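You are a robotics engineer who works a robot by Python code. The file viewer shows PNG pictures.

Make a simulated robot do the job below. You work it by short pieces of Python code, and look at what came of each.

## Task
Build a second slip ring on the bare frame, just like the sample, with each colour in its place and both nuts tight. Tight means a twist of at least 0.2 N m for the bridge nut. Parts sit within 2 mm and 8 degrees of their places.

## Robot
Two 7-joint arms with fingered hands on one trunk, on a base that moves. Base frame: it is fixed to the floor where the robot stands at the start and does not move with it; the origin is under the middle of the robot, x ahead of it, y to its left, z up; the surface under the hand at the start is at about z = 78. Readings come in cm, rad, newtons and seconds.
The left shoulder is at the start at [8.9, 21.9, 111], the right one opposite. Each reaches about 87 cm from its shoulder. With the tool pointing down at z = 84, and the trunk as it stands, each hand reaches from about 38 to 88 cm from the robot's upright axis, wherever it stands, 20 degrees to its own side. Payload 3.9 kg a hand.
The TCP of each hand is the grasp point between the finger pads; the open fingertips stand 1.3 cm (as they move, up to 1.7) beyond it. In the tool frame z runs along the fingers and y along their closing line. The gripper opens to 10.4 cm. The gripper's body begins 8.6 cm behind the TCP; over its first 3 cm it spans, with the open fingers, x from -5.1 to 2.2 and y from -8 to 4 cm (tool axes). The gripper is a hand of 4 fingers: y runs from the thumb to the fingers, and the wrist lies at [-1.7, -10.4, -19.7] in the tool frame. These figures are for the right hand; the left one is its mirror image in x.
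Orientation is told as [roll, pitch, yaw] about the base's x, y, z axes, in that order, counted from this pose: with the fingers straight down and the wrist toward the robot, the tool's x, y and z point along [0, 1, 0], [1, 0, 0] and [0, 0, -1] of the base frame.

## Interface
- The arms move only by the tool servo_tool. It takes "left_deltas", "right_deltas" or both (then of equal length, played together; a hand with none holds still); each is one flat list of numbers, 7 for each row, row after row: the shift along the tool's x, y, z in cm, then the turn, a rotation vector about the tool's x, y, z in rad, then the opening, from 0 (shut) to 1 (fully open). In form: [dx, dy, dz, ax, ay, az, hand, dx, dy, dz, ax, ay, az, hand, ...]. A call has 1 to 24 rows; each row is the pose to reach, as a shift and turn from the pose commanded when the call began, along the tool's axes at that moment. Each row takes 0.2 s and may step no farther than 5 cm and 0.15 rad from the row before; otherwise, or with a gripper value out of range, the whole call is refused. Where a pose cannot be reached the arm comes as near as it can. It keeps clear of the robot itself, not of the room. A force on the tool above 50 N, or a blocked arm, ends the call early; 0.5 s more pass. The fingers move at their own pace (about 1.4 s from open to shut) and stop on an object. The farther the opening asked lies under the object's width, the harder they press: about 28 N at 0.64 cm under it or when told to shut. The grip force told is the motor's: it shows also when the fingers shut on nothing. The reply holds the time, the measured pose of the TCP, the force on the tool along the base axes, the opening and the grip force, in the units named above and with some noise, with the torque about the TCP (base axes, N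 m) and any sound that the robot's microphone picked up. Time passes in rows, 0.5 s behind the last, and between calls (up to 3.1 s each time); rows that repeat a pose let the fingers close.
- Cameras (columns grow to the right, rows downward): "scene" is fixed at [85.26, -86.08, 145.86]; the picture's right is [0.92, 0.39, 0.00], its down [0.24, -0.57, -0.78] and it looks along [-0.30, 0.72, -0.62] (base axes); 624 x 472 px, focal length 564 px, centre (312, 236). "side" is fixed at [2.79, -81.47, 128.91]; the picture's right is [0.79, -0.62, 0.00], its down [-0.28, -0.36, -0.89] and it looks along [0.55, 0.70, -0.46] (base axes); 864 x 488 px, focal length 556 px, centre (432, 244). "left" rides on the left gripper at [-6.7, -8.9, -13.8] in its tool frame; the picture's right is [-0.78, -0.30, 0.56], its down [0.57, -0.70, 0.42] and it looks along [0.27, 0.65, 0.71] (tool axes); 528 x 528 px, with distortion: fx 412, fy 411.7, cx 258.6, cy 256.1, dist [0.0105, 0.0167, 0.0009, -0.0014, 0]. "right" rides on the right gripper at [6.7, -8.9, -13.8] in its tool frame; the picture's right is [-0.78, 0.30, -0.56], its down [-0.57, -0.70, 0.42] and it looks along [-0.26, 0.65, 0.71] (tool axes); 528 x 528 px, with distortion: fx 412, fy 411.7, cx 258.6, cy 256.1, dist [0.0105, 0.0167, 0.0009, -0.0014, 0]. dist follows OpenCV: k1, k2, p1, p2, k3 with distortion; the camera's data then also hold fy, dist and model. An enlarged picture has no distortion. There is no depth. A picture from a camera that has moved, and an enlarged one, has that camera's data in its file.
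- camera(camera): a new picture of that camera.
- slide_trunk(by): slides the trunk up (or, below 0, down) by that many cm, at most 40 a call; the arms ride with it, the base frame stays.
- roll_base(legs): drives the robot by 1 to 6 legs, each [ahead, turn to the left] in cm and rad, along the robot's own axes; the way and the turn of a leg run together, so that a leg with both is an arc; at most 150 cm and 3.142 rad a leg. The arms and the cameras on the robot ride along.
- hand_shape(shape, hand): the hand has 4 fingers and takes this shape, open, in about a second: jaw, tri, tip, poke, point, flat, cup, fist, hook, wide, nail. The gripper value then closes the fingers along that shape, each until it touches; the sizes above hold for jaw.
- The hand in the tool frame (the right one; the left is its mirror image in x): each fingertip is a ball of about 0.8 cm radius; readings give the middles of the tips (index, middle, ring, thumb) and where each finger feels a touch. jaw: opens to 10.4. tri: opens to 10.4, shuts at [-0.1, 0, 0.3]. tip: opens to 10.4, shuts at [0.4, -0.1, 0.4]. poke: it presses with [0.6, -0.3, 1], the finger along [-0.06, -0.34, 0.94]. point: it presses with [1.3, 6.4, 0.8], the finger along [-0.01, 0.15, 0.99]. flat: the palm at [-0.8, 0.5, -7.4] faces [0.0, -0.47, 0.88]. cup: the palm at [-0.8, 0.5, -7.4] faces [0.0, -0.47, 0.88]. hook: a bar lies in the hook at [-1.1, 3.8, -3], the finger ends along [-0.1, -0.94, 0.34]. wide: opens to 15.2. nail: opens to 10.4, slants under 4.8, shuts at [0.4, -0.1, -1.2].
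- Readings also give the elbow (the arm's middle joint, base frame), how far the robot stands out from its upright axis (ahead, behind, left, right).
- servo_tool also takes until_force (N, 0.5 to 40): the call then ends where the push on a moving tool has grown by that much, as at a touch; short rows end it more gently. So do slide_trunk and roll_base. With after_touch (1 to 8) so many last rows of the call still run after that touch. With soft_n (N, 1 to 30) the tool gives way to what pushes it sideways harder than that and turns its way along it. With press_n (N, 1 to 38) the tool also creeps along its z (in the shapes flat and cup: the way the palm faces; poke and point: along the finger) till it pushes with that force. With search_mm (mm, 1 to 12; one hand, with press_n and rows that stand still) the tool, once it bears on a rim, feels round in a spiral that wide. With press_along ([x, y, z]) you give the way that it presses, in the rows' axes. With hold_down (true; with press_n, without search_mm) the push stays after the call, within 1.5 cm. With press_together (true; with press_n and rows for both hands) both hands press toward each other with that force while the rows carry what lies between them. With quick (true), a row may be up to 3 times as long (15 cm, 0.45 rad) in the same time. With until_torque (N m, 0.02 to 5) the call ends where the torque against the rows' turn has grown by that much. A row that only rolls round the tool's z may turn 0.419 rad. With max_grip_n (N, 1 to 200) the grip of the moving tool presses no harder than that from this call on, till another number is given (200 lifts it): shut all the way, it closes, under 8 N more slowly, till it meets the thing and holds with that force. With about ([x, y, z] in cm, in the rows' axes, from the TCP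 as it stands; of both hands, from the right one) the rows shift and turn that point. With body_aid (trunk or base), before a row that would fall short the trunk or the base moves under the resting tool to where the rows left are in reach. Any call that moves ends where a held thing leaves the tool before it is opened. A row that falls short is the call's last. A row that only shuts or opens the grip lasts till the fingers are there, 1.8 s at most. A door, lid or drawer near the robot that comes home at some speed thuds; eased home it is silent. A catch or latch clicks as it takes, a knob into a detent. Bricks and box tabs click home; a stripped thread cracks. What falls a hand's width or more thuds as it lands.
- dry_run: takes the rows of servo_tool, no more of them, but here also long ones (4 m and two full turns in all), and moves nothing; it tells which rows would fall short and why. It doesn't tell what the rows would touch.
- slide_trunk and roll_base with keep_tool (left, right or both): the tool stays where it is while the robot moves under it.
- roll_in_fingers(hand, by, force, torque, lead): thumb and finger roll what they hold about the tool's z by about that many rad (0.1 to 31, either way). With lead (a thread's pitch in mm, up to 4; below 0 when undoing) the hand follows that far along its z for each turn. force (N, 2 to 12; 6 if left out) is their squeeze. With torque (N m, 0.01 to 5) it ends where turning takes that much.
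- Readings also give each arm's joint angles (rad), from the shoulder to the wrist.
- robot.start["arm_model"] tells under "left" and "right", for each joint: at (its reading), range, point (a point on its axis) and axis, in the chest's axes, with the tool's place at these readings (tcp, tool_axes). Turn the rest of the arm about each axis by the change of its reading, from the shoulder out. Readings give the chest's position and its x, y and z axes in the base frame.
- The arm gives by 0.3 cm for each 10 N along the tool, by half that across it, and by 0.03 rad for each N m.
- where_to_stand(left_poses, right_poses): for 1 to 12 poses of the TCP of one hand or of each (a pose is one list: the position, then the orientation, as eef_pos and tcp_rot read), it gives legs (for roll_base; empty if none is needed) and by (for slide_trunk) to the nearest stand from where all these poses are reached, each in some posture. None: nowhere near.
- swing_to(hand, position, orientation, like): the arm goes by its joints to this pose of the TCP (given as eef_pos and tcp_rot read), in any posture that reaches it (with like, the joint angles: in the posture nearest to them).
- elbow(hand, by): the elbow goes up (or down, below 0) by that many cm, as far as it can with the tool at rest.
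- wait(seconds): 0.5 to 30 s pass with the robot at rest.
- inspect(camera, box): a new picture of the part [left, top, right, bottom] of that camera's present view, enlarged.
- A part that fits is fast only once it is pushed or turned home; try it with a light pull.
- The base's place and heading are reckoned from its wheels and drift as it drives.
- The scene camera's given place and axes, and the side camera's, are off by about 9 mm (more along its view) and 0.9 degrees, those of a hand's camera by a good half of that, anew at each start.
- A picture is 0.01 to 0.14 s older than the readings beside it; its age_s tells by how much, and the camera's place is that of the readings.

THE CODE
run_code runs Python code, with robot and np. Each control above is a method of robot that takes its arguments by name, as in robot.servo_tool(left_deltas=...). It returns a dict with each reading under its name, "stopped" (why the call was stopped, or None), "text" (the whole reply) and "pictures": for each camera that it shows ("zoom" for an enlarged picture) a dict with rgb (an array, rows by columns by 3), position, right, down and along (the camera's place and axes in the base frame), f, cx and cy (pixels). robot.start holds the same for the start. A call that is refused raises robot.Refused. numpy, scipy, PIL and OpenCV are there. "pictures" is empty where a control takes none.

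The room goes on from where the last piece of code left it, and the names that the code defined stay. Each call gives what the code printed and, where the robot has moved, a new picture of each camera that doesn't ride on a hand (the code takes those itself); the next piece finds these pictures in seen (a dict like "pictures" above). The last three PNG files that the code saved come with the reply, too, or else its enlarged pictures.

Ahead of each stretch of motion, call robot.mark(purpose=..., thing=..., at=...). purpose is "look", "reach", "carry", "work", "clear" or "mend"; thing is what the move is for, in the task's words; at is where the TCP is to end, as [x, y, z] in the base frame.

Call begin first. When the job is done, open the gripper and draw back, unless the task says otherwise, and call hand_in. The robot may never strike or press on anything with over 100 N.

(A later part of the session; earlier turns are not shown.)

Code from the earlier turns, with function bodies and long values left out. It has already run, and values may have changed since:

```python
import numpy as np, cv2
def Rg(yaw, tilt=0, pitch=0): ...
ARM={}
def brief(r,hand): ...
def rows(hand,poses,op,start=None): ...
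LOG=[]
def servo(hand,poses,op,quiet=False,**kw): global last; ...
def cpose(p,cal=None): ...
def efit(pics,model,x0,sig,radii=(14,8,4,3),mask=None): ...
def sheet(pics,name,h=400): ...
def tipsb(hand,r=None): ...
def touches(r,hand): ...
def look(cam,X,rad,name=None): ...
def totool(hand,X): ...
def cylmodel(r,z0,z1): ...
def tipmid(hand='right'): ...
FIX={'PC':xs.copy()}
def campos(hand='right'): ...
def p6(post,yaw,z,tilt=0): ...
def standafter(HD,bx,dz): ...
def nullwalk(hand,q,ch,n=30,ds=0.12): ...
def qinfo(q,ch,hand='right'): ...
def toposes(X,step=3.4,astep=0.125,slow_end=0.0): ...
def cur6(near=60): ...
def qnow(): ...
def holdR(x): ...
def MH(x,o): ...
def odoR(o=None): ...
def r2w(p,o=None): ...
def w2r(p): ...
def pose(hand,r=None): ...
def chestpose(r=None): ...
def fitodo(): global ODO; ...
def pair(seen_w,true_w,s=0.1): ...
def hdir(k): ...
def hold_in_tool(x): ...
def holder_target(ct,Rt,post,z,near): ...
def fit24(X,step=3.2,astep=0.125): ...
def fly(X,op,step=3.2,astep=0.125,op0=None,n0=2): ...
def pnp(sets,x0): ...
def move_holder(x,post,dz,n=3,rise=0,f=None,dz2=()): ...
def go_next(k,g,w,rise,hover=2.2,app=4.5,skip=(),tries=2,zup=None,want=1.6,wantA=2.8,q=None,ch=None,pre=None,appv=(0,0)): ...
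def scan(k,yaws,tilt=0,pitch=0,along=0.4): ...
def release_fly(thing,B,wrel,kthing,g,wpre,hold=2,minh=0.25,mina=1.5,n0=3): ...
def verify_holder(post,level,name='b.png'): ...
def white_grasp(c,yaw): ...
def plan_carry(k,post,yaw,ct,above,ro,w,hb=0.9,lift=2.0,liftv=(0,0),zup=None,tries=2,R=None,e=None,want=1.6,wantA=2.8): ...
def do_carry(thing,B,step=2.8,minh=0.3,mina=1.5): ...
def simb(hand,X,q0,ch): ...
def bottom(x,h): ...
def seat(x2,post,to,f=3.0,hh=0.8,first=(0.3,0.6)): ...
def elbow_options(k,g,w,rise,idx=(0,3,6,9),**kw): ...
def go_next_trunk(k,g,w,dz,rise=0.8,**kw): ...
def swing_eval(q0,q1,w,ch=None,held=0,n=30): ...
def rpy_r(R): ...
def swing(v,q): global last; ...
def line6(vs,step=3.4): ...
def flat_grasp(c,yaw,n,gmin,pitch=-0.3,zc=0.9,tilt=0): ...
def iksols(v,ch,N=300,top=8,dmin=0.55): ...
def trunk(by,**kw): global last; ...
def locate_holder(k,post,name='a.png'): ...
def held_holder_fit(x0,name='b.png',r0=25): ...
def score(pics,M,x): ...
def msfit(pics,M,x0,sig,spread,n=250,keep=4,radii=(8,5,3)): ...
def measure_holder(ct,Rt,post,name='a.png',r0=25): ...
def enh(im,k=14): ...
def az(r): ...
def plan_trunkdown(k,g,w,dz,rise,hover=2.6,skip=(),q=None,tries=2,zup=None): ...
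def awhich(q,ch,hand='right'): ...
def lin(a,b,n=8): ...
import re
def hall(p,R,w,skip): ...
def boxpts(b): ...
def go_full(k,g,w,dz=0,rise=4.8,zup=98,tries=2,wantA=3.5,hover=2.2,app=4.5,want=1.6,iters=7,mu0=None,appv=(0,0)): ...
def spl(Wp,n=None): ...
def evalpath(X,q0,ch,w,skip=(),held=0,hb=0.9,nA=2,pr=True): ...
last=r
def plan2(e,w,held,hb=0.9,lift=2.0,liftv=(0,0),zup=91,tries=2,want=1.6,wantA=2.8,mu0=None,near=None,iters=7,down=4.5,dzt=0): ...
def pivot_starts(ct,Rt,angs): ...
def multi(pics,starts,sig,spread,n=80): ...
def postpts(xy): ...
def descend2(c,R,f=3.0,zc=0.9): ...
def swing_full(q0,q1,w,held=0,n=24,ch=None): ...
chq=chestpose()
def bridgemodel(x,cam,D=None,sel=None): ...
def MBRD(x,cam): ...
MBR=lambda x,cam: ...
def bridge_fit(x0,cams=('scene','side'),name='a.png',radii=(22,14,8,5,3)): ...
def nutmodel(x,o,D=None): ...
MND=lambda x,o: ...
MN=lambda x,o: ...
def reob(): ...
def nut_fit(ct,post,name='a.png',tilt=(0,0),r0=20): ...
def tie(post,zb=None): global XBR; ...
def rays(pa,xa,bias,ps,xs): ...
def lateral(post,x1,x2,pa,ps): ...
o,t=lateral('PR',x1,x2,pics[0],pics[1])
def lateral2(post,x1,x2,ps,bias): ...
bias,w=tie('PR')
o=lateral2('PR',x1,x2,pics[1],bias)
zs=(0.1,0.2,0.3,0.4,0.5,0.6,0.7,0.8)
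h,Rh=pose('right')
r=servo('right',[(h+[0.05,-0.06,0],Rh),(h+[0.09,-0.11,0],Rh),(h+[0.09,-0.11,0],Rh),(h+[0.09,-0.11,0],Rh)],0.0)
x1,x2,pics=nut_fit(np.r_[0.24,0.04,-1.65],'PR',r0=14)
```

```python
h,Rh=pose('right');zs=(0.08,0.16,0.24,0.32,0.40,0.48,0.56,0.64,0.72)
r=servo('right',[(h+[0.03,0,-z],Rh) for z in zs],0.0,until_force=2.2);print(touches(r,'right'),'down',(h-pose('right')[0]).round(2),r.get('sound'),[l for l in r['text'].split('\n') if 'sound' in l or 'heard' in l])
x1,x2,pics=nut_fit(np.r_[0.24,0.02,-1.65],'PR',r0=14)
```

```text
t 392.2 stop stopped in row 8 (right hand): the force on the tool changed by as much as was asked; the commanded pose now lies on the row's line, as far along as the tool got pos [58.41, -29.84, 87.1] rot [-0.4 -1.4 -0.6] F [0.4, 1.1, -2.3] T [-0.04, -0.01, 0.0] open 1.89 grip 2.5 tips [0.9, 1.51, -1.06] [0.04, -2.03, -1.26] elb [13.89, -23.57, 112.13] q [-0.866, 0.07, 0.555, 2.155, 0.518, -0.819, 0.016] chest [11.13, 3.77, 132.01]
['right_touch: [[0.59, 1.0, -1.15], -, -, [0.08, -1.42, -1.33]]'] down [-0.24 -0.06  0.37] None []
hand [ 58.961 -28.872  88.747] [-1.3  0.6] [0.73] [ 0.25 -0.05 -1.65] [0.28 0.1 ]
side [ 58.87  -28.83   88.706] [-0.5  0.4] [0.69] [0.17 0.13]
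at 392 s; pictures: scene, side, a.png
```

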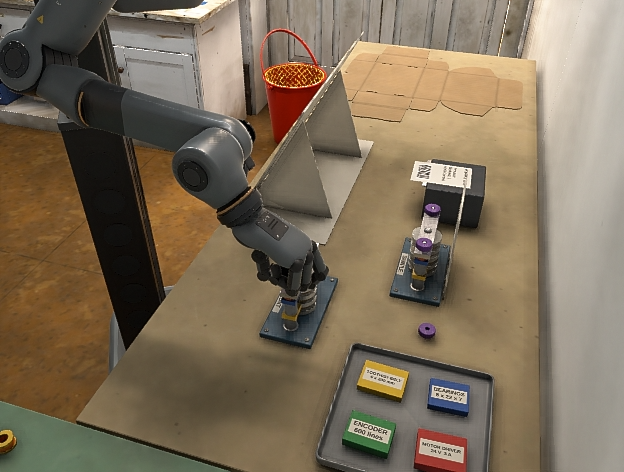

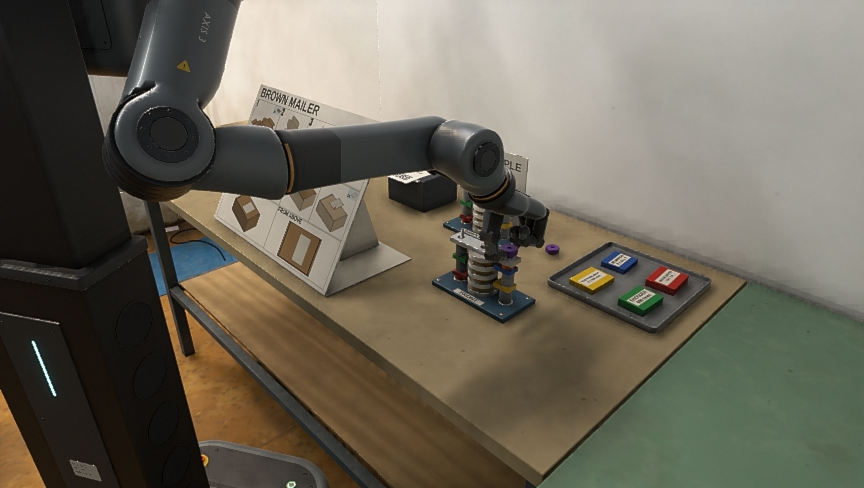

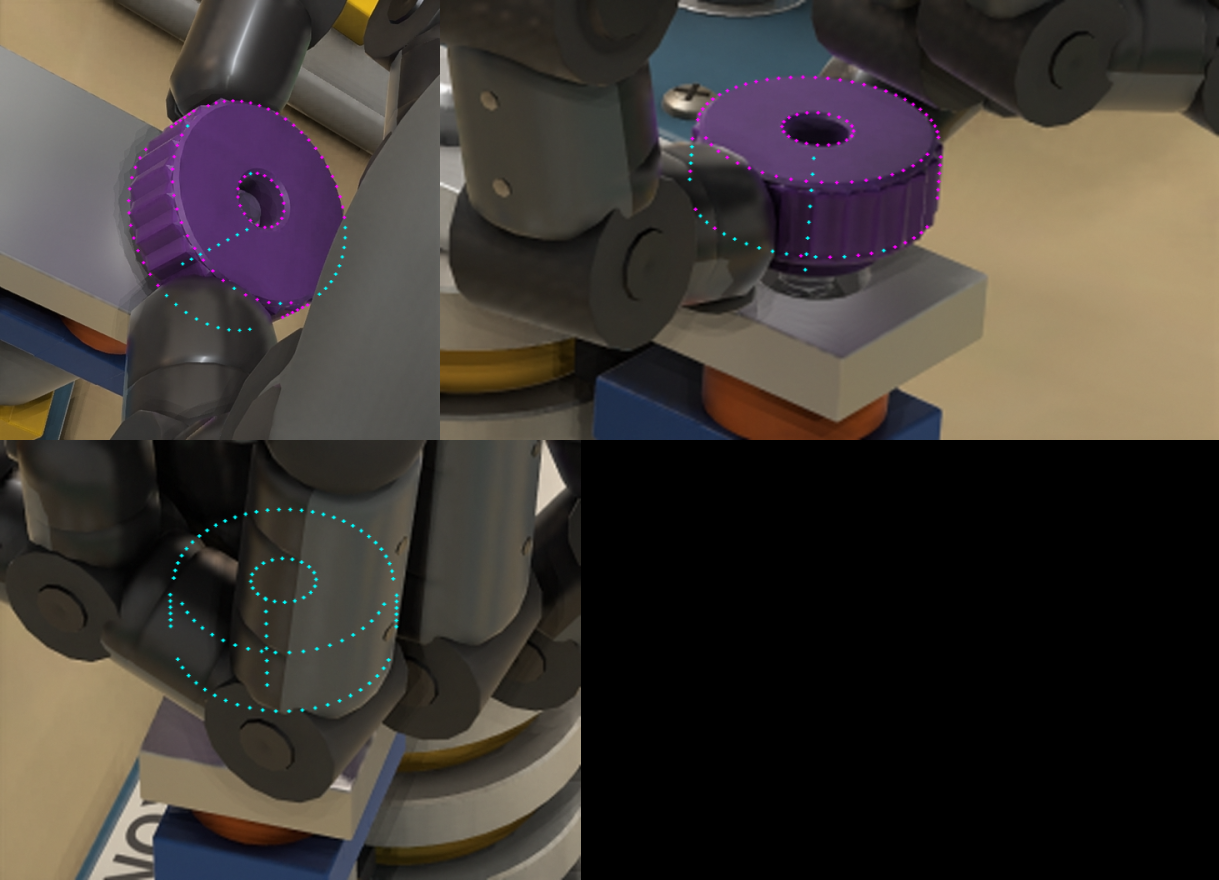

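```python
h,Rh=pose('right');robot.mark(purpose='work',thing='bridge nut',at=[float(v) for v in w2r(h-[0,0,0.4])])
def roll(**kw):
    global last
    h0=pose('right')[0];r=robot.roll_in_fingers(hand='right',**kw);last=r;LOG.append(r['text']);brief(r,'right')
    print([l for l in r['text'].split('\n') if not l.startswith(('left','right_','chest','robot x','stands','trunk','time'))],touches(r,'right'),'moved',(pose('right')[0]-h0).round(2));return r
r=roll(by=12.5,lead=1.0,force=6,torque=0.06)
def nut_look(post,z0,name='a.png'):
    c0=np.r_[FIX[post],z0];a=look('right',c0+[0.2,0.1,-0.7],2.6);s=look('side',c0-[0,0,0.9],2.3);b=look('scene',c0-[0,0,0.9],2.6)
    x2,q,sc=msfit([s],MN,np.r_[c0,0,0,0,0],[.02,.02,.3,0.02,0.02,0.002,0.01],np.array([.01,.01,.2,.01,.01,0,0]),radii=(8,5,3));print('side',(x2[:2]-FIX[post]).round(2),'top',x2[2].round(2),np.degrees(x2[3:5]).round(1),q)
    sheet([a,s,b],name,440);return x2
xn=nut_look('PR',88.6)
```

```text
t 423.9 stop the grip shut on nothing pos [57.15, -29.54, 87.0] rot [-1.  -0.1 90.1] F [-2.9, -2.5, -0.7] T [0.03, -0.04, -0.01] open 0.0 grip 6.1 tips [0.69, -0.1, -1.35] [0.13, -1.57, -1.26] elb [25.9, -36.3, 119.65] q [-0.883, 0.754, 0.585, 1.766, 1.733, -1.297, -1.632] chest [11.17, 3.58, 132.16]
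['fingers rolled: 2.967', 'strokes: 4', 'stopped: the grip shut on nothing'] ['right_touch: [[0.17, -0.02, -1.42], -, -, [-0.18, -0.97, -1.34]]'] moved [-1.26  0.29 -0.1 ]
side [ 0.03 -0.02] top 88.81 [-0.4  0.3] [0.81]
at 424 s; pictures: scene, side, a.png
```

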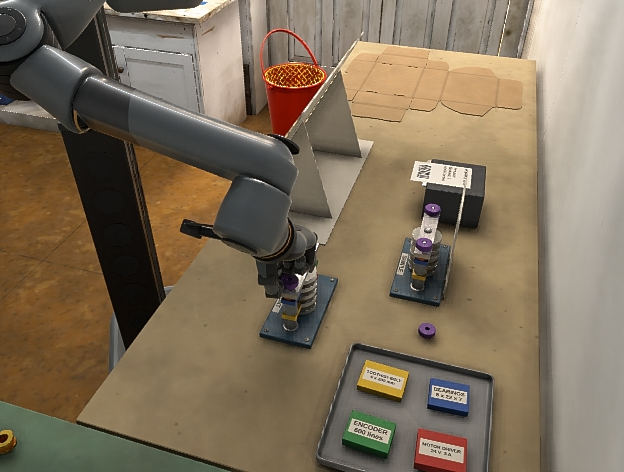

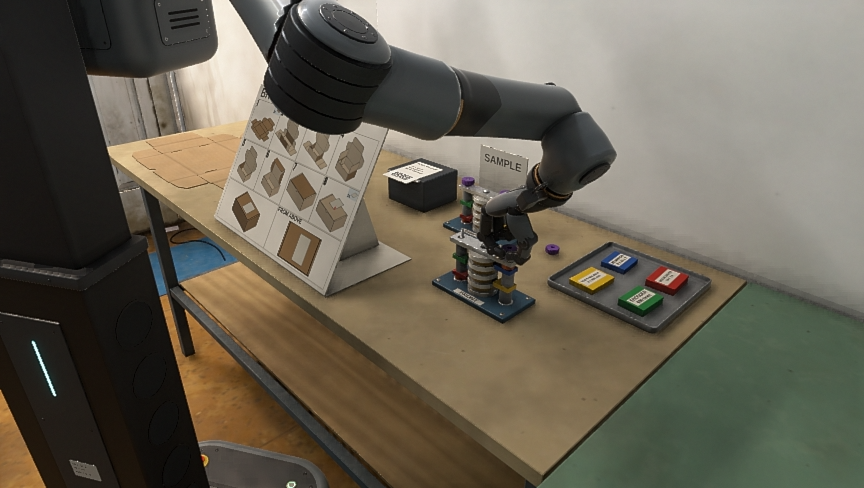

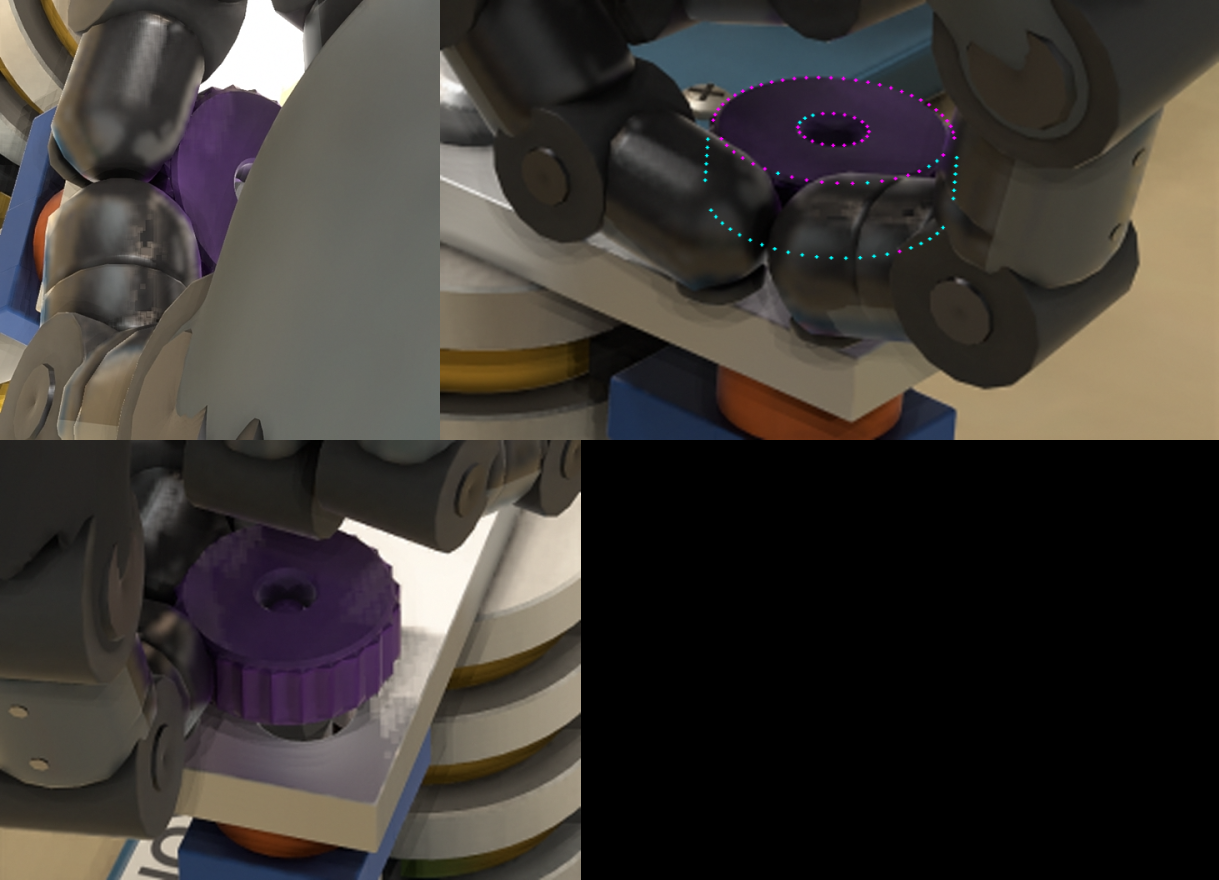

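```python
print(r['text']);print(cur6(90).round(2),totool('right',np.r_[FIX['PR'],88.8]).round(2),tipsb('right').round(2))
for t in LOG[-4:]: print(re.search(r'right joints allow.*',t).group(0))
chq=chestpose();CT=np.array([0.35,-0.15,-1.2])
def nutpose(xy,yaw,z,tilt=0,pitch=-1.2): R=Rg(yaw,tilt,pitch);return np.r_[np.r_[xy,z]-R@CT,yaw,tilt,pitch]
for post in('PR','PL'):
    q=qnow();X=lin(cur6(90),nutpose(FIX[post],90,88.3),6);q=simb('right',X[None],q,chq)[0][0,-1]
    for ys in (np.arange(90,181,10),np.arange(90,-51,-10)):
        X=np.array([nutpose(FIX[post],y,88.15) for y in ys]);E=evalpath(X,q,chq,3.6,(post,'bridge','st'+post),pr=False)
        lim=np.minimum(E['Q']-ARM['right']['lo'],ARM['right']['hi']-E['Q'])
        print(post,' '.join('%d:h%.1f/a%.0f/l%.2f(j%d)'%(y,hc,min(ac,9),l.min(),l.argmin()+1) for y,hc,ac,l in zip(ys,E['hc'],E['ac'],lim)))
```

```text
time: 423.9
left_eef_pos: [49.72, 40.0, 131.18]
left_tcp_rot: [-0.001, 0.002, 0.655]
left_contact_force: [0.0, -0.6, 0.5]
left_mean force: [-0.01, -0.04, -0.05]
left_wrist_torque: [0.04, -0.03, 0.04]
left_opening: 10.35
left_gripper_force: 0.1
left_shape: jaw
left_fingertips: [[-1.26, 5.93, 0.28], [1.12, 6.01, 0.4], [3.57, 6.07, 0.01], [-0.04, -5.99, 0.11]]
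left_joint angles: [1.206, 0.724, -0.613, 2.124, 0.962, -2.007, 1.229]
left_elbow: [18.34, 51.69, 129.4]
right_eef_pos: [57.15, -29.54, 87.0]
right_tcp_rot: [-0.017, -0.001, 1.573]
right_contact_force: [-2.9, -2.5, -0.7]
right_mean force: [-2.42, -3.31, 0.06]
right_wrist_torque: [0.03, -0.04, -0.01]
right_opening: 0.0
right_gripper_force: 6.1
right_shape: nail
right_fingertips: [[0.69, -0.1, -1.35], [-1.09, -0.19, -5.73], [-3.0, -0.55, -6.4], [0.13, -1.57, -1.26]]
right_touch: [[0.17, -0.02, -1.42], -, -, [-0.18, -0.97, -1.34]]
right_joint angles: [-0.883, 0.754, 0.585, 1.766, 1.733, -1.297, -1.632]
right_elbow: [25.9, -36.3, 119.65]
trunk travel left (down, up): [-77.3, 16.7]
robot x, y, heading: [10.98, 3.72, 0.657]
stands out: [60.4, 24.2, 41.4, 69.3]
chest position: [11.17, 3.58, 132.16]
chest axes: [[0.7948, 0.6068, 0.0007], [-0.6068, 0.7948, 0.0002], [-0.0004, -0.0006, 1.0]]
fingers rolled: 2.967
strokes: 4
stopped: the grip shut on nothing
[ 5.779e+01 -2.885e+01  8.700e+01  9.071e+01 -9.700e-01 -6.000e-02] [-0.94 -0.13 -1.78] [[ 57.08 -28.96  88.34]
 [ 58.78 -29.03  92.75]
 [ 60.69 -29.37  93.45]
 [ 57.66 -30.42  88.26]]
right joints allow a turn about the tool's z of: [0.349, -4.014]
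right joints allow a turn about the tool's z of: [0.349, -4.014]
right joints allow a turn about the tool's z of: [0.349, -4.014]
Traceback (most recent call last):
  File "code228", line 2, in <module>
    for t in LOG[-4:]: print(re.search(r'right joints allow.*',t).group(0))
                             ^^^^^^^^^^^^^^^^^^^^^^^^^^^^^^^^^^^^^^^^^^
AttributeError: 'NoneType' object has no attribute 'group'
at 424 s; pictures: none, as the robot has not moved
```

```python
chq=chestpose();CT=np.array([0.35,-0.15,-1.2])
def nutpose(xy,yaw,z,tilt=0,pitch=-1.2): R=Rg(yaw,tilt,pitch);return np.r_[np.r_[xy,z]-R@CT,yaw,tilt,pitch]
for post in('PR','PL'):
    q=qnow();X=lin(cur6(90),nutpose(FIX[post],90,88.3),6);q=simb('right',X[None],q,chq)[0][0,-1]
    for ys in (np.arange(90,201,10),np.arange(90,-41,-10)):
        X=np.array([nutpose(FIX[post],y,88.15) for y in ys]);E=evalpath(X,q,chq,3.6,(post,'bridge','st'+post),pr=False)
        lim=np.minimum(E['Q']-ARM['right']['lo'],ARM['right']['hi']-E['Q'])
        print(post,' '.join('%d:h%.1f/a%.0f/l%.2f(j%d)'%(y,hc,min(ac,9),l.min(),l.argmin()+1) for y,hc,ac,l in zip(ys,E['hc'],E['ac'],lim)))
for y in (0,45,96,140): v=nutpose(FIX['PR'],y,88.15);print(y,hall(v[:3],Rg(*v[3:]),3.6,('PR','stPR','table')))
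# bias of the kinematics by yaw, from the earlier placings
for t in LOG:
    tm=float(re.search(r'time: ([\d.]+)',t).group(1))
    if tm in (184.9,201.7,334.3,359.2,392.2,390.1,321.7): print(tm,[re.search(k+r': (.*)',t).group(1) for k in('right_eef_pos','right_tcp_rot','right_contact_force')])
```

```text
PR 90:h0.2/a9/l0.32(j1) 100:h0.3/a9/l0.36(j1) 110:h0.6/a9/l0.39(j1) 120:h1.0/a9/l0.43(j1) 130:h1.1/a9/l0.40(j6) 140:h1.3/a9/l0.35(j6) 150:h1.5/a9/l0.31(j6) 160:h1.8/a9/l0.28(j6) 170:h2.1/a9/l0.26(j6) 180:h2.2/a9/l0.25(j6) 190:h1.9/a9/l0.25(j6) 200:h1.5/a9/l0.19(j7)
PR 90:h0.2/a9/l0.32(j1) 80:h0.3/a9/l0.28(j1) 70:h0.4/a9/l0.25(j1) 60:h0.8/a9/l0.23(j1) 50:h1.0/a9/l0.22(j1) 40:h1.1/a9/l0.22(j1) 30:h1.2/a9/l0.23(j1) 20:h1.5/a9/l0.25(j1) 10:h1.8/a9/l0.28(j1) 0:h2.2/a8/l0.34(j1) -10:h2.0/a6/l0.31(j2) -20:h1.6/a5/l0.24(j2) -30:h1.3/a5/l0.20(j2) -40:h1.1/a6/l0.20(j2)
PL 90:h-0.0/a9/l0.31(j1) 100:h-0.0/a9/l0.35(j1) 110:h0.2/a9/l0.40(j1) 120:h0.7/a9/l0.44(j1) 130:h1.0/a9/l0.49(j1) 140:h1.1/a9/l0.45(j6) 150:h1.4/a9/l0.40(j6) 160:h1.7/a9/l0.35(j6) 170:h2.0/a9/l0.31(j6) 180:h2.2/a9/l0.28(j6) 190:h1.8/a9/l0.25(j6) 200:h1.5/a8/l0.24(j6)
PL 90:h-0.0/a9/l0.31(j1) 80:h0.0/a9/l0.27(j1) 70:h0.3/a9/l0.24(j1) 60:h0.9/a9/l0.22(j1) 50:h0.9/a9/l0.21(j1) 40:h1.1/a9/l0.22(j1) 30:h1.3/a9/l0.24(j1) 20:h1.5/a8/l0.25(j4) 10:h1.9/a6/l0.23(j4) 0:h2.2/a4/l0.23(j4) -10:h1.3/a4/l0.21(j2) -20:h0.1/a3/l0.21(j2) -30:h0.2/a2/l0.22(j2) -40:h1.3/a0/l0.24(j2)
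0 [('bridge', 0.7, [0.0, -2.7, -1.1, 0.9]), ('stack', 2.2, [0.9, 2.5, -1.0, 0.8]), ('PC', 3.8, [0.9, 2.5, -1.0, 0.8])]
45 [('bridge', 0.2, [0.0, -2.7, -1.1, 0.9]), ('stack', 1.0, [0.9, 2.5, -1.0, 0.8]), ('PC', 1.6, [1.0, 3.3, -1.5, 1.0])]
96 [('bridge', 0.2, [0.9, 2.5, -1.0, 0.8]), ('PC', 0.3, [1.0, 4.0, -2.0, 1.2]), ('stack', 0.9, [0.9, 2.5, -1.0, 0.8])]
140 [('bridge', 0.3, [0.0, -2.7, -1.1, 0.9]), ('stack', 1.3, [0.9, 2.5, -1.0, 0.8]), ('PC', 2.1, [-1.1, 2.3, -3.5, 1.2])]
184.9 ['[57.24, -19.25, 83.53]', '[0.036, -0.027, 2.425]', '[0.3, -2.2, 0.8]']
201.7 ['[58.27, -29.21, 85.67]', '[-0.349, -0.094, 2.272]', '[0.5, 0.1, 2.6]']
321.7 ['[57.81, -19.89, 85.52]', '[-0.264, -0.055, 0.61]', '[0.1, 1.0, 1.0]']
334.3 ['[58.44, -29.62, 84.88]', '[0.049, 0.01, -0.138]', '[-0.6, -2.4, 0.4]']
359.2 ['[58.55, -29.85, 85.46]', '[0.018, 0.002, 0.266]', '[0.1, -0.2, 0.2]']
390.1 ['[58.17, -29.9, 87.47]', '[-0.007, -0.025, -0.01]', '[0.0, 0.0, 1.1]']
392.2 ['[58.41, -29.84, 87.1]', '[-0.007, -0.025, -0.01]', '[0.4, 1.1, -2.3]']
at 424 s; pictures: none, as the robot has not moved
```

```python
h,Rh=pose('right');robot.mark(purpose='mend',thing='bridge nut',at=[float(v) for v in w2r(h+[1.2,0,0])])
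Rr=Rg(91,0,-1.2)
r=servo('right',[(h+[-0.05,0,0.1],Rh),(h+[-0.05,0,0.15],Rh),(h+[0,0,0.15],Rh),(h+[0.4,-0.02,0.15],Rr),(h+[0.9,-0.03,0.12],Rr),(h+[1.25,-0.04,0.1],Rr)],3.7/10.4);print(touches(r,'right'),tipsb('right').round(2))
def nut_in_tool(post,ztop,name='a.png',extra=True):
    c0=np.r_[FIX[post]+[0.1,0.05],ztop];a=look('right',c0-[0,0,0.5],2.8)
    x1,q,sc=msfit([a],MN,np.r_[c0,0,0,0,0],[.4,.4,.002,1e-4,1e-4,0.002,0.01],np.array([.25,.25,0,0,0,0,0]),radii=(8,5,3));t=totool('right',x1[:3])
    print('yaw %.0f'%cur6(90)[3],'nut',(x1[:2]-FIX[post]).round(2),'tool',t.round(2),q)
    sheet([a]+([look('side',c0-[0,0,0.6],3.2),look('scene',c0-[0,0,0.6],3.6)] if extra else []),name,380);return x1,t
x1,t=nut_in_tool('PR',88.8)
```

```text
t 425.6 stop None pos [58.37, -29.36, 87.02] rot [-0.2 -1.1 90.6] F [0.1, -0.4, -0.9] T [0.02, 0.0, 0.0] open 3.7 grip 0.1 tips [1.0, 2.49, -1.14] [-0.03, -2.67, -1.28] elb [27.77, -36.27, 119.36] q [-0.833, 0.784, 0.579, 1.703, 1.756, -1.332, -1.641] chest [11.12, 3.8, 132.08]
[] [[ 57.95 -26.21  88.2 ]
 [ 60.09 -29.02  91.6 ]
 [ 62.02 -29.4   92.41]
 [ 59.09 -31.35  88.25]]
yaw 91 nut [-0.11  0.16] tool [ 0.41 -0.11 -1.78] [0.7]
at 426 s; pictures: scene, side, a.png
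```

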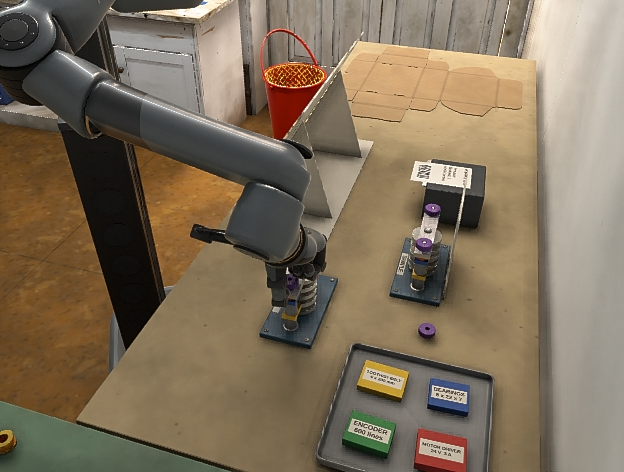

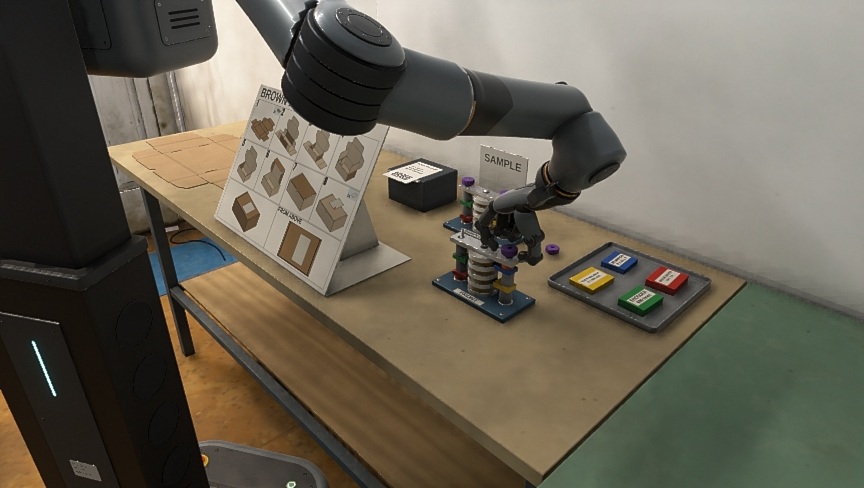

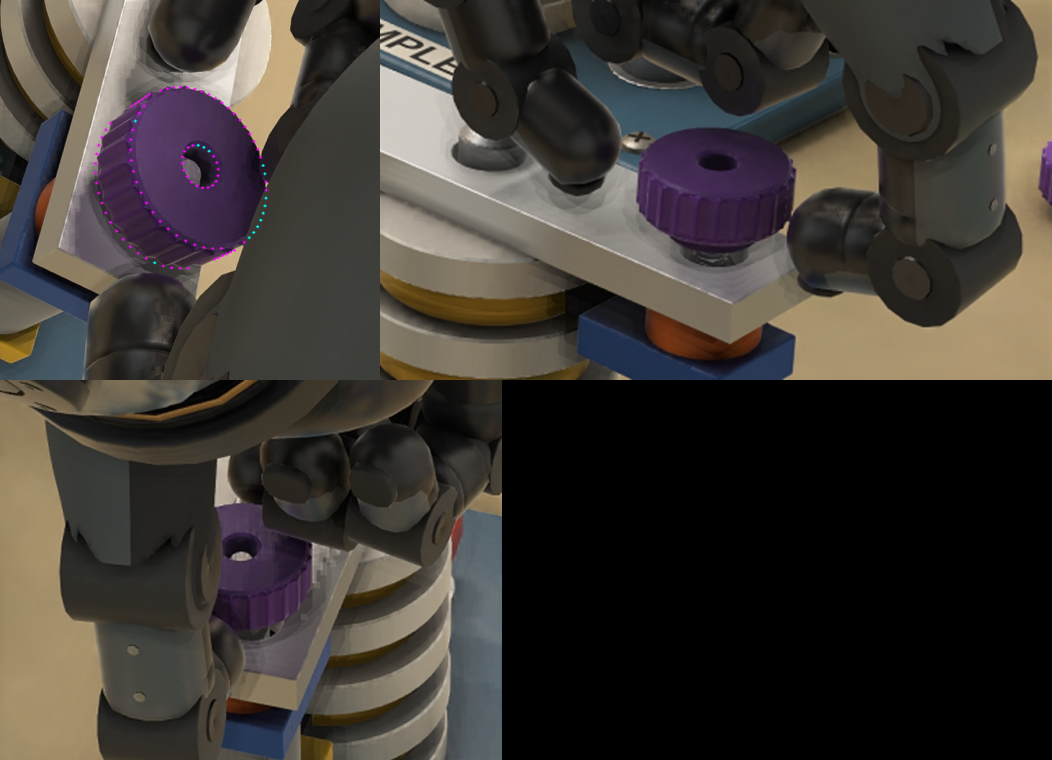

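```python
CT=np.array([0.25,-0.18,-1.2])
def arc(post,y0,y1,z0,z1,off=(0,0),step=8.3):
    n=int(np.ceil(abs(y1-y0)/step))+1;s=np.linspace(0,1,n+1)[1:]
    w=np.r_[0.5,np.ones(n-2),0.5] if n>2 else np.ones(n);s=np.cumsum(w)/w.sum()
    o=[]
    for u in s: v=nutpose(FIX[post]+off,y0+(y1-y0)*u,z0+(z1-z0)*u);o.append((v[:3],Rg(*v[3:])))
    return o
robot.mark(purpose='work',thing='bridge nut',at=[float(v) for v in w2r(nutpose(FIX['PR'],0,87.9+0.2)[:3])])
pl=arc('PR',cur6(90)[3],170,88.25,88.3);d=robot.dry_run(right_deltas=rows('right',pl,0.35));print(len(pl),d['text'][:80]);assert 'every row' in d['text']
r=servo('right',pl,3.7/10.4);print(touches(r,'right'),qinfo(qnow(),chestpose()))
x1,t=nut_in_tool('PR',88.8);xn=nut_look('PR',88.8,'b.png')
```

```text
11 every row is in reach
right fingertips at the last pose, as now bent (base frame
t 428.1 stop None pos [58.08, -29.38, 87.21] rot [-1.000e-01 -1.200e+00  1.691e+02] F [0.0, -0.1, 0.1] T [-0.01, -0.02, 0.01] open 3.7 grip 0.1 tips [1.0, 2.49, -1.14] [-0.03, -2.67, -1.28] elb [37.87, -36.02, 121.7] q [-0.614, 1.112, 0.201, 1.672, 1.569, -1.754, -2.527] chest [11.14, 3.82, 132.06]
[] q [-0.61  1.11  0.2   1.67  1.57 -1.75 -2.53] elbow [ 38. -36. 122.] arm 16.8 lim 0.25
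yaw 170 nut [0.13 0.05] tool [ 0.21 -0.12 -1.59] [0.61]
side [ 0.01 -0.02] top 88.76 [ 1.5 -1.5] [0.79]
at 428 s; pictures: scene, side, a.png, b.png
```

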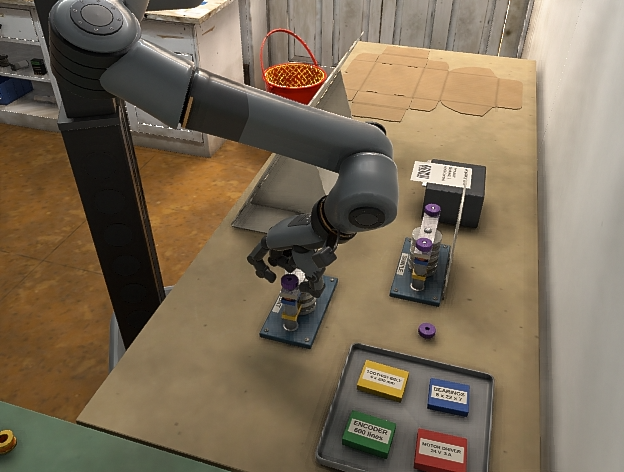

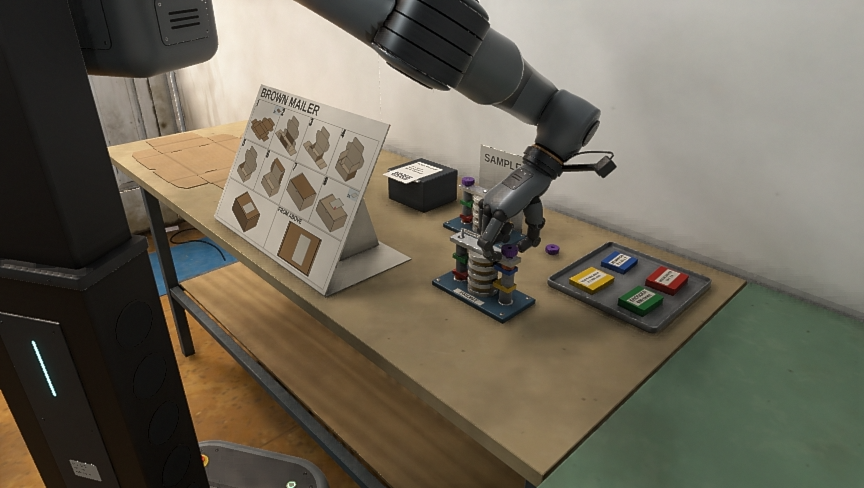

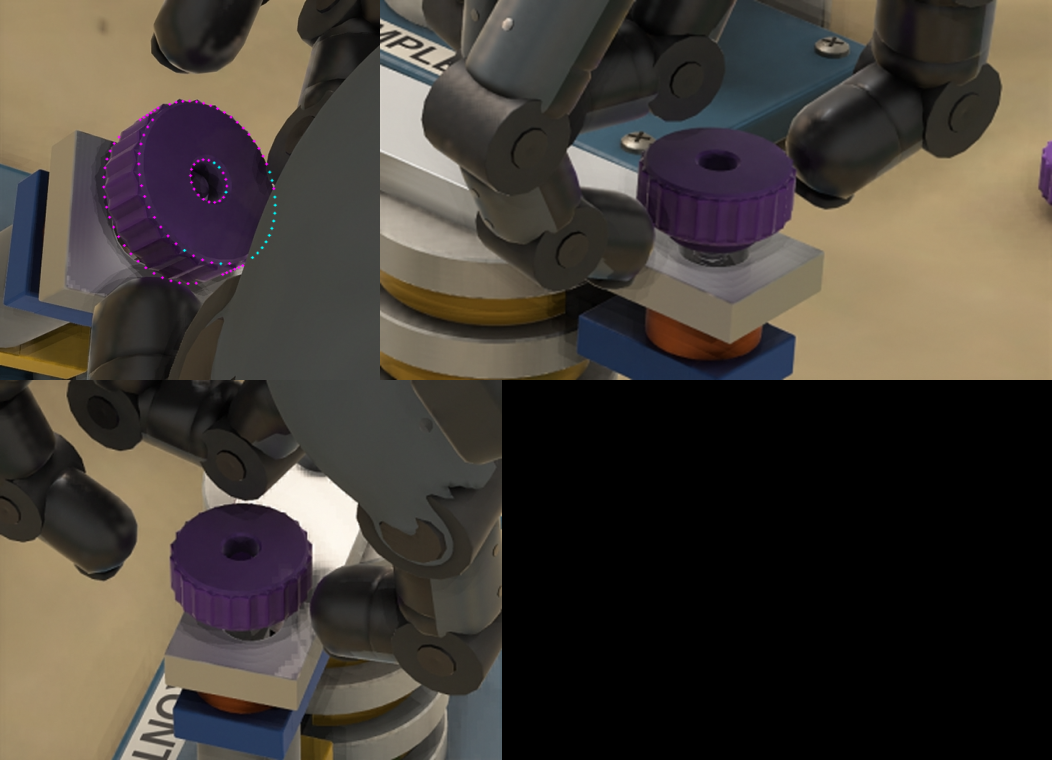

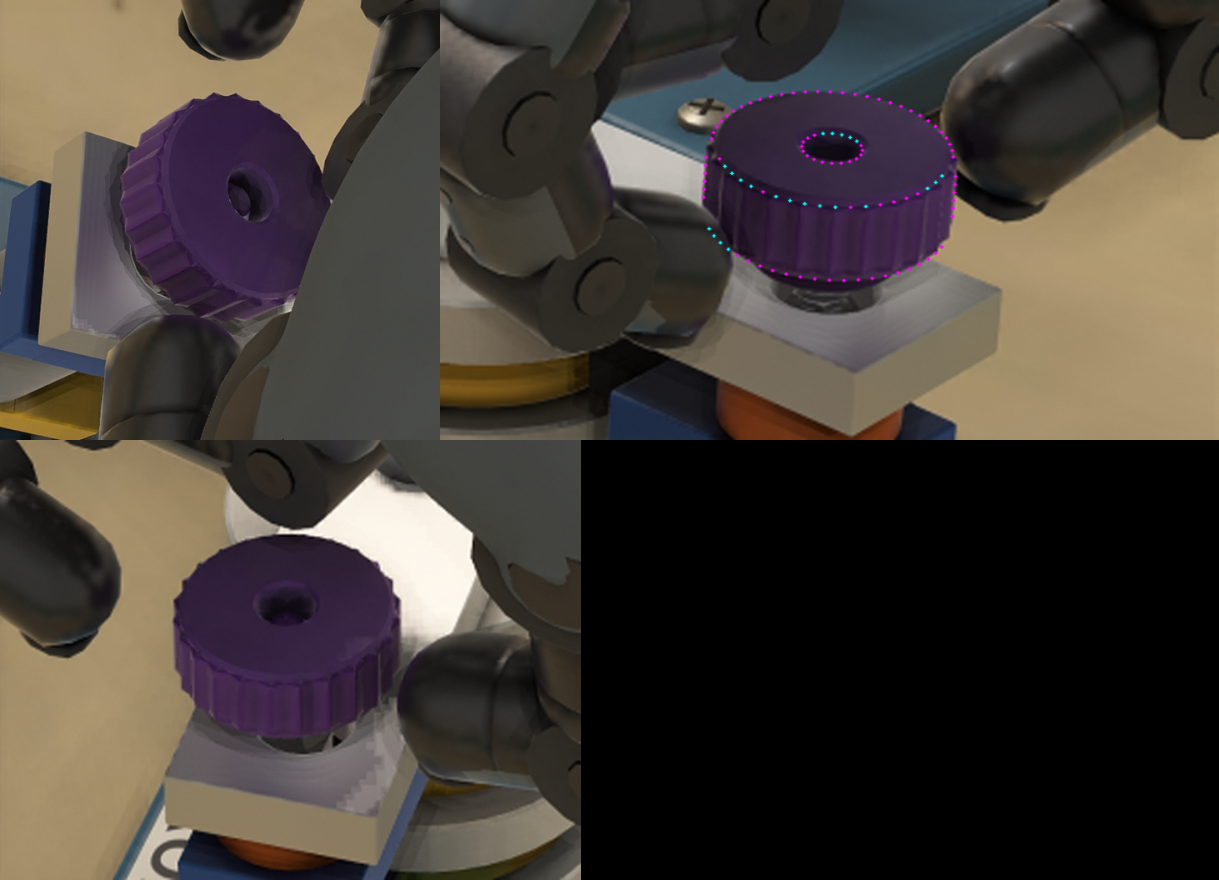

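```python
o170=cur6(170)[:2]-nutpose(FIX['PR'],cur6(170)[3],88.3)[:2]+[0.1,0.1];print(o170)
OFF={'PR':([-20,90,170],[[0,0],[0,0],o170])}
def offs(post,y): ys,v=OFF[post];v=np.array(v,float);return np.array([np.interp(y,ys,v[:,0]),np.interp(y,ys,v[:,1])])
def npose(post,y,z): v=nutpose(FIX[post]+offs(post,y),y,z);return (v[:3],Rg(*v[3:]))
def arc(post,y0,y1,z0,z1,step=8.3):
    n=int(np.ceil(abs(y1-y0)/step))+1;w=np.r_[0.5,np.ones(n-2),0.5] if n>2 else np.ones(n);s=np.cumsum(w)/w.sum()
    return [npose(post,y0+(y1-y0)*u,z0+(z1-z0)*u) for u in s]
def stroke(post,y1,z,dz=0.05,grip=5,tq=0.12):
    h,Rh=pose('right');y0=cur6(90)[3];pl=[(h,Rh)]+arc(post,y0,y1,z,z-dz)
    r=servo('right',pl,0.0,max_grip_n=grip,until_torque=tq);print(len(pl),touches(r,'right'),'gap %.2f'%tipmid()[1],[l for l in r['text'].split('\n') if 'sound' in l]);return r
def windup(post,y1,z):
    h,Rh=pose('right');y0=cur6(90)[3];pl=[(h,Rh)]+arc(post,y0,y1,z,z)
    r=servo('right',pl,3.6/10.4);print(touches(r,'right'));return r
r=stroke('PR',-5,88.28)
xn=nut_look('PR',88.72)
```

```text
[0.27097979 0.10363106]
t 434.1 stop None pos [58.32, -29.71, 87.11] rot [ 0.3 -1.1 -5.6] F [-1.1, 4.3, 0.4] T [-0.06, 0.02, -0.01] open 1.85 grip 5.3 tips [0.96, 1.54, -1.2] [0.17, -1.84, -1.29] elb [13.68, -22.59, 110.97] q [-0.85, 0.035, 0.55, 2.162, 0.431, -0.833, 0.12] chest [11.11, 3.91, 132.01]
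24 ['right_touch: [[0.56, 1.11, -1.26], -, -, [-0.02, -1.29, -1.26]]'] gap 1.87 []
side [ 0. -0.] top 88.76 [-0.8  0. ] [0.52]
at 434 s; pictures: scene, side, a.png
```

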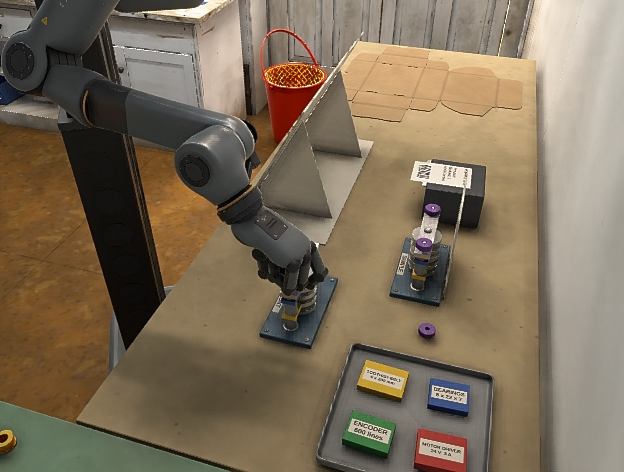

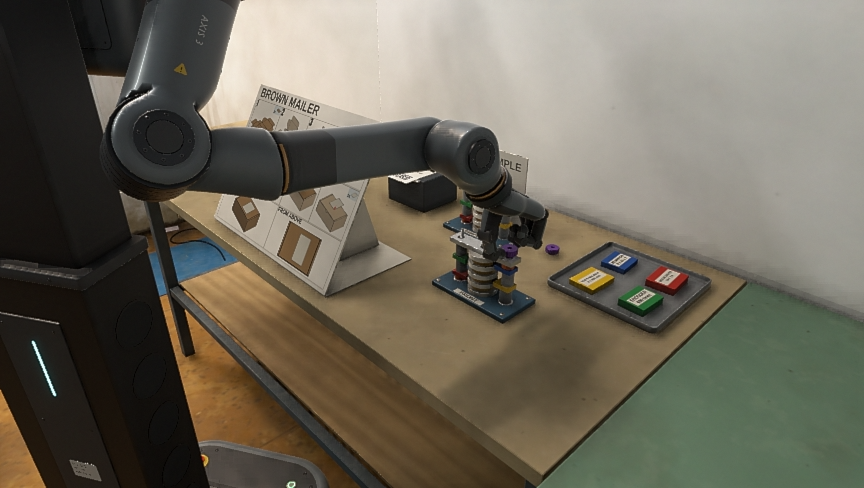

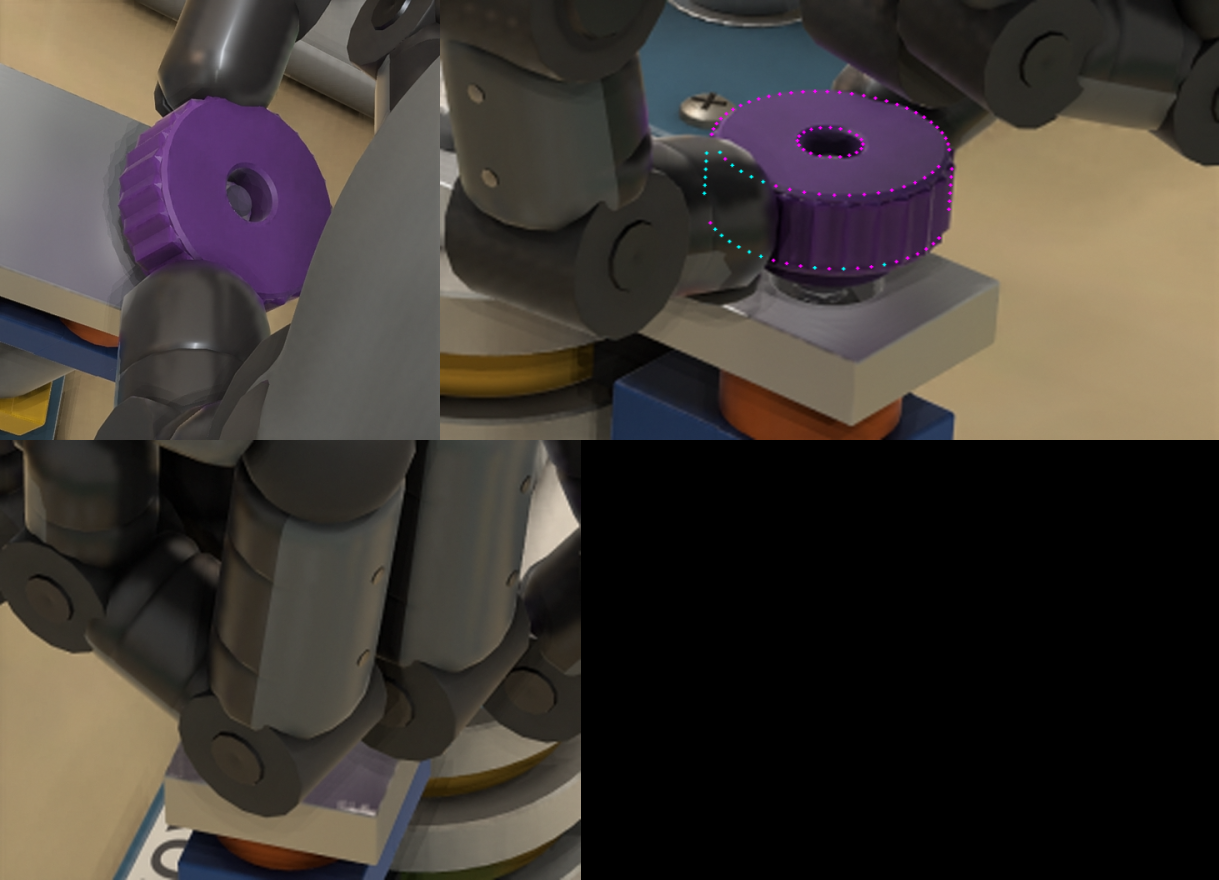

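```python
import inspect as _i
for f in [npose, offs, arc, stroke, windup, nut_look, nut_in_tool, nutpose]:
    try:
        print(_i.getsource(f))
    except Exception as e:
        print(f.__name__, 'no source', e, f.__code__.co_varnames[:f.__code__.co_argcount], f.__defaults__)
print(OFF, CT, FIX)
print(pose())
```

```text
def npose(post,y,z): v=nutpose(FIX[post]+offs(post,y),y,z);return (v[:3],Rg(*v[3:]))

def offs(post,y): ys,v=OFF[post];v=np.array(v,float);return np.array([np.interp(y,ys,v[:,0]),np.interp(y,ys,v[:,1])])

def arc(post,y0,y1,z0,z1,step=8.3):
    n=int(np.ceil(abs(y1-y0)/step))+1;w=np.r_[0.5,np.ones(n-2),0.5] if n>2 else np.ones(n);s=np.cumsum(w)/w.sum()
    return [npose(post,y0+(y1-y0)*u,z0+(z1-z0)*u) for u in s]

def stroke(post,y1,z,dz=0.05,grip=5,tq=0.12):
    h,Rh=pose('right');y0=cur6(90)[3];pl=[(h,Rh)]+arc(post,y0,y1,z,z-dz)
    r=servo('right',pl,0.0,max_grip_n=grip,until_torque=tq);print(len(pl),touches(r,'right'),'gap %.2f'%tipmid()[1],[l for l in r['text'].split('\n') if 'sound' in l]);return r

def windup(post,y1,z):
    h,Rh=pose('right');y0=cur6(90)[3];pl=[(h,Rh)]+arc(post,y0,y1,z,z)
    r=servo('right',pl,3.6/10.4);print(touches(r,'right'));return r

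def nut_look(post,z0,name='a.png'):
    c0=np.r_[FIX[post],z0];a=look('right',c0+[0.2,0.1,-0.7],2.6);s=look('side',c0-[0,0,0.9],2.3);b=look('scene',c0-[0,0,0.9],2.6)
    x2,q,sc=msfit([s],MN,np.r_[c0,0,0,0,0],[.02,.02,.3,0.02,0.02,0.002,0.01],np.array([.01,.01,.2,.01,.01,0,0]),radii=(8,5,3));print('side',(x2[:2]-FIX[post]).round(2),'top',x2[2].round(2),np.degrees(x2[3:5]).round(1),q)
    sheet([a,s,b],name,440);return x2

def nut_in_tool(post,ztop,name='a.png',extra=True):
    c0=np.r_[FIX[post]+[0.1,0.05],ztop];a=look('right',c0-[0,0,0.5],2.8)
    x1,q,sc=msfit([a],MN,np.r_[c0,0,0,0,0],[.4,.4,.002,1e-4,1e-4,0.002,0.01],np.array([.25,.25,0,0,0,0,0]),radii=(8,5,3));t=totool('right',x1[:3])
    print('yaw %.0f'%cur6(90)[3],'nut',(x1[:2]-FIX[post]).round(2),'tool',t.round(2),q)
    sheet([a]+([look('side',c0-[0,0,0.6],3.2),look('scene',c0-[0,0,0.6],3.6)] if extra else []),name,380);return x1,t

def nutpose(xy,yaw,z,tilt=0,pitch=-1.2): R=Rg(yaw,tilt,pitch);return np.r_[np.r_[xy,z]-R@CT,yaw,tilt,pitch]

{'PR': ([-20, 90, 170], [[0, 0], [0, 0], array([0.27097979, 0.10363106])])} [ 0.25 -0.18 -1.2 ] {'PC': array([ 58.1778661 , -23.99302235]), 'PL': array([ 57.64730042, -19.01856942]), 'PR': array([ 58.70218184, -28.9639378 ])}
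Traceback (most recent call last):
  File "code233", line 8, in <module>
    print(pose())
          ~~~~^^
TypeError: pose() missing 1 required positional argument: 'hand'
at 434 s; pictures: none, as the robot has not moved
```

```python
print(pose('right'), cur6(90))
x=nut_look('PR',88.76)
```

```text
(array([ 58.95932907, -29.00525496,  87.11      ]), array([[ 0.08758165,  0.99594926,  0.0203598 ],
       [ 0.9961448 , -0.08766482,  0.00322721],
       [ 0.00499898,  0.01999867, -0.99978751]])) [ 58.95932907 -29.00525496  87.11        -5.02455918   0.2864216
  -1.14592991]
side [-0.  0.] top 88.75 [-0.7 -0. ] [0.52]
at 434 s; pictures: a.png
```

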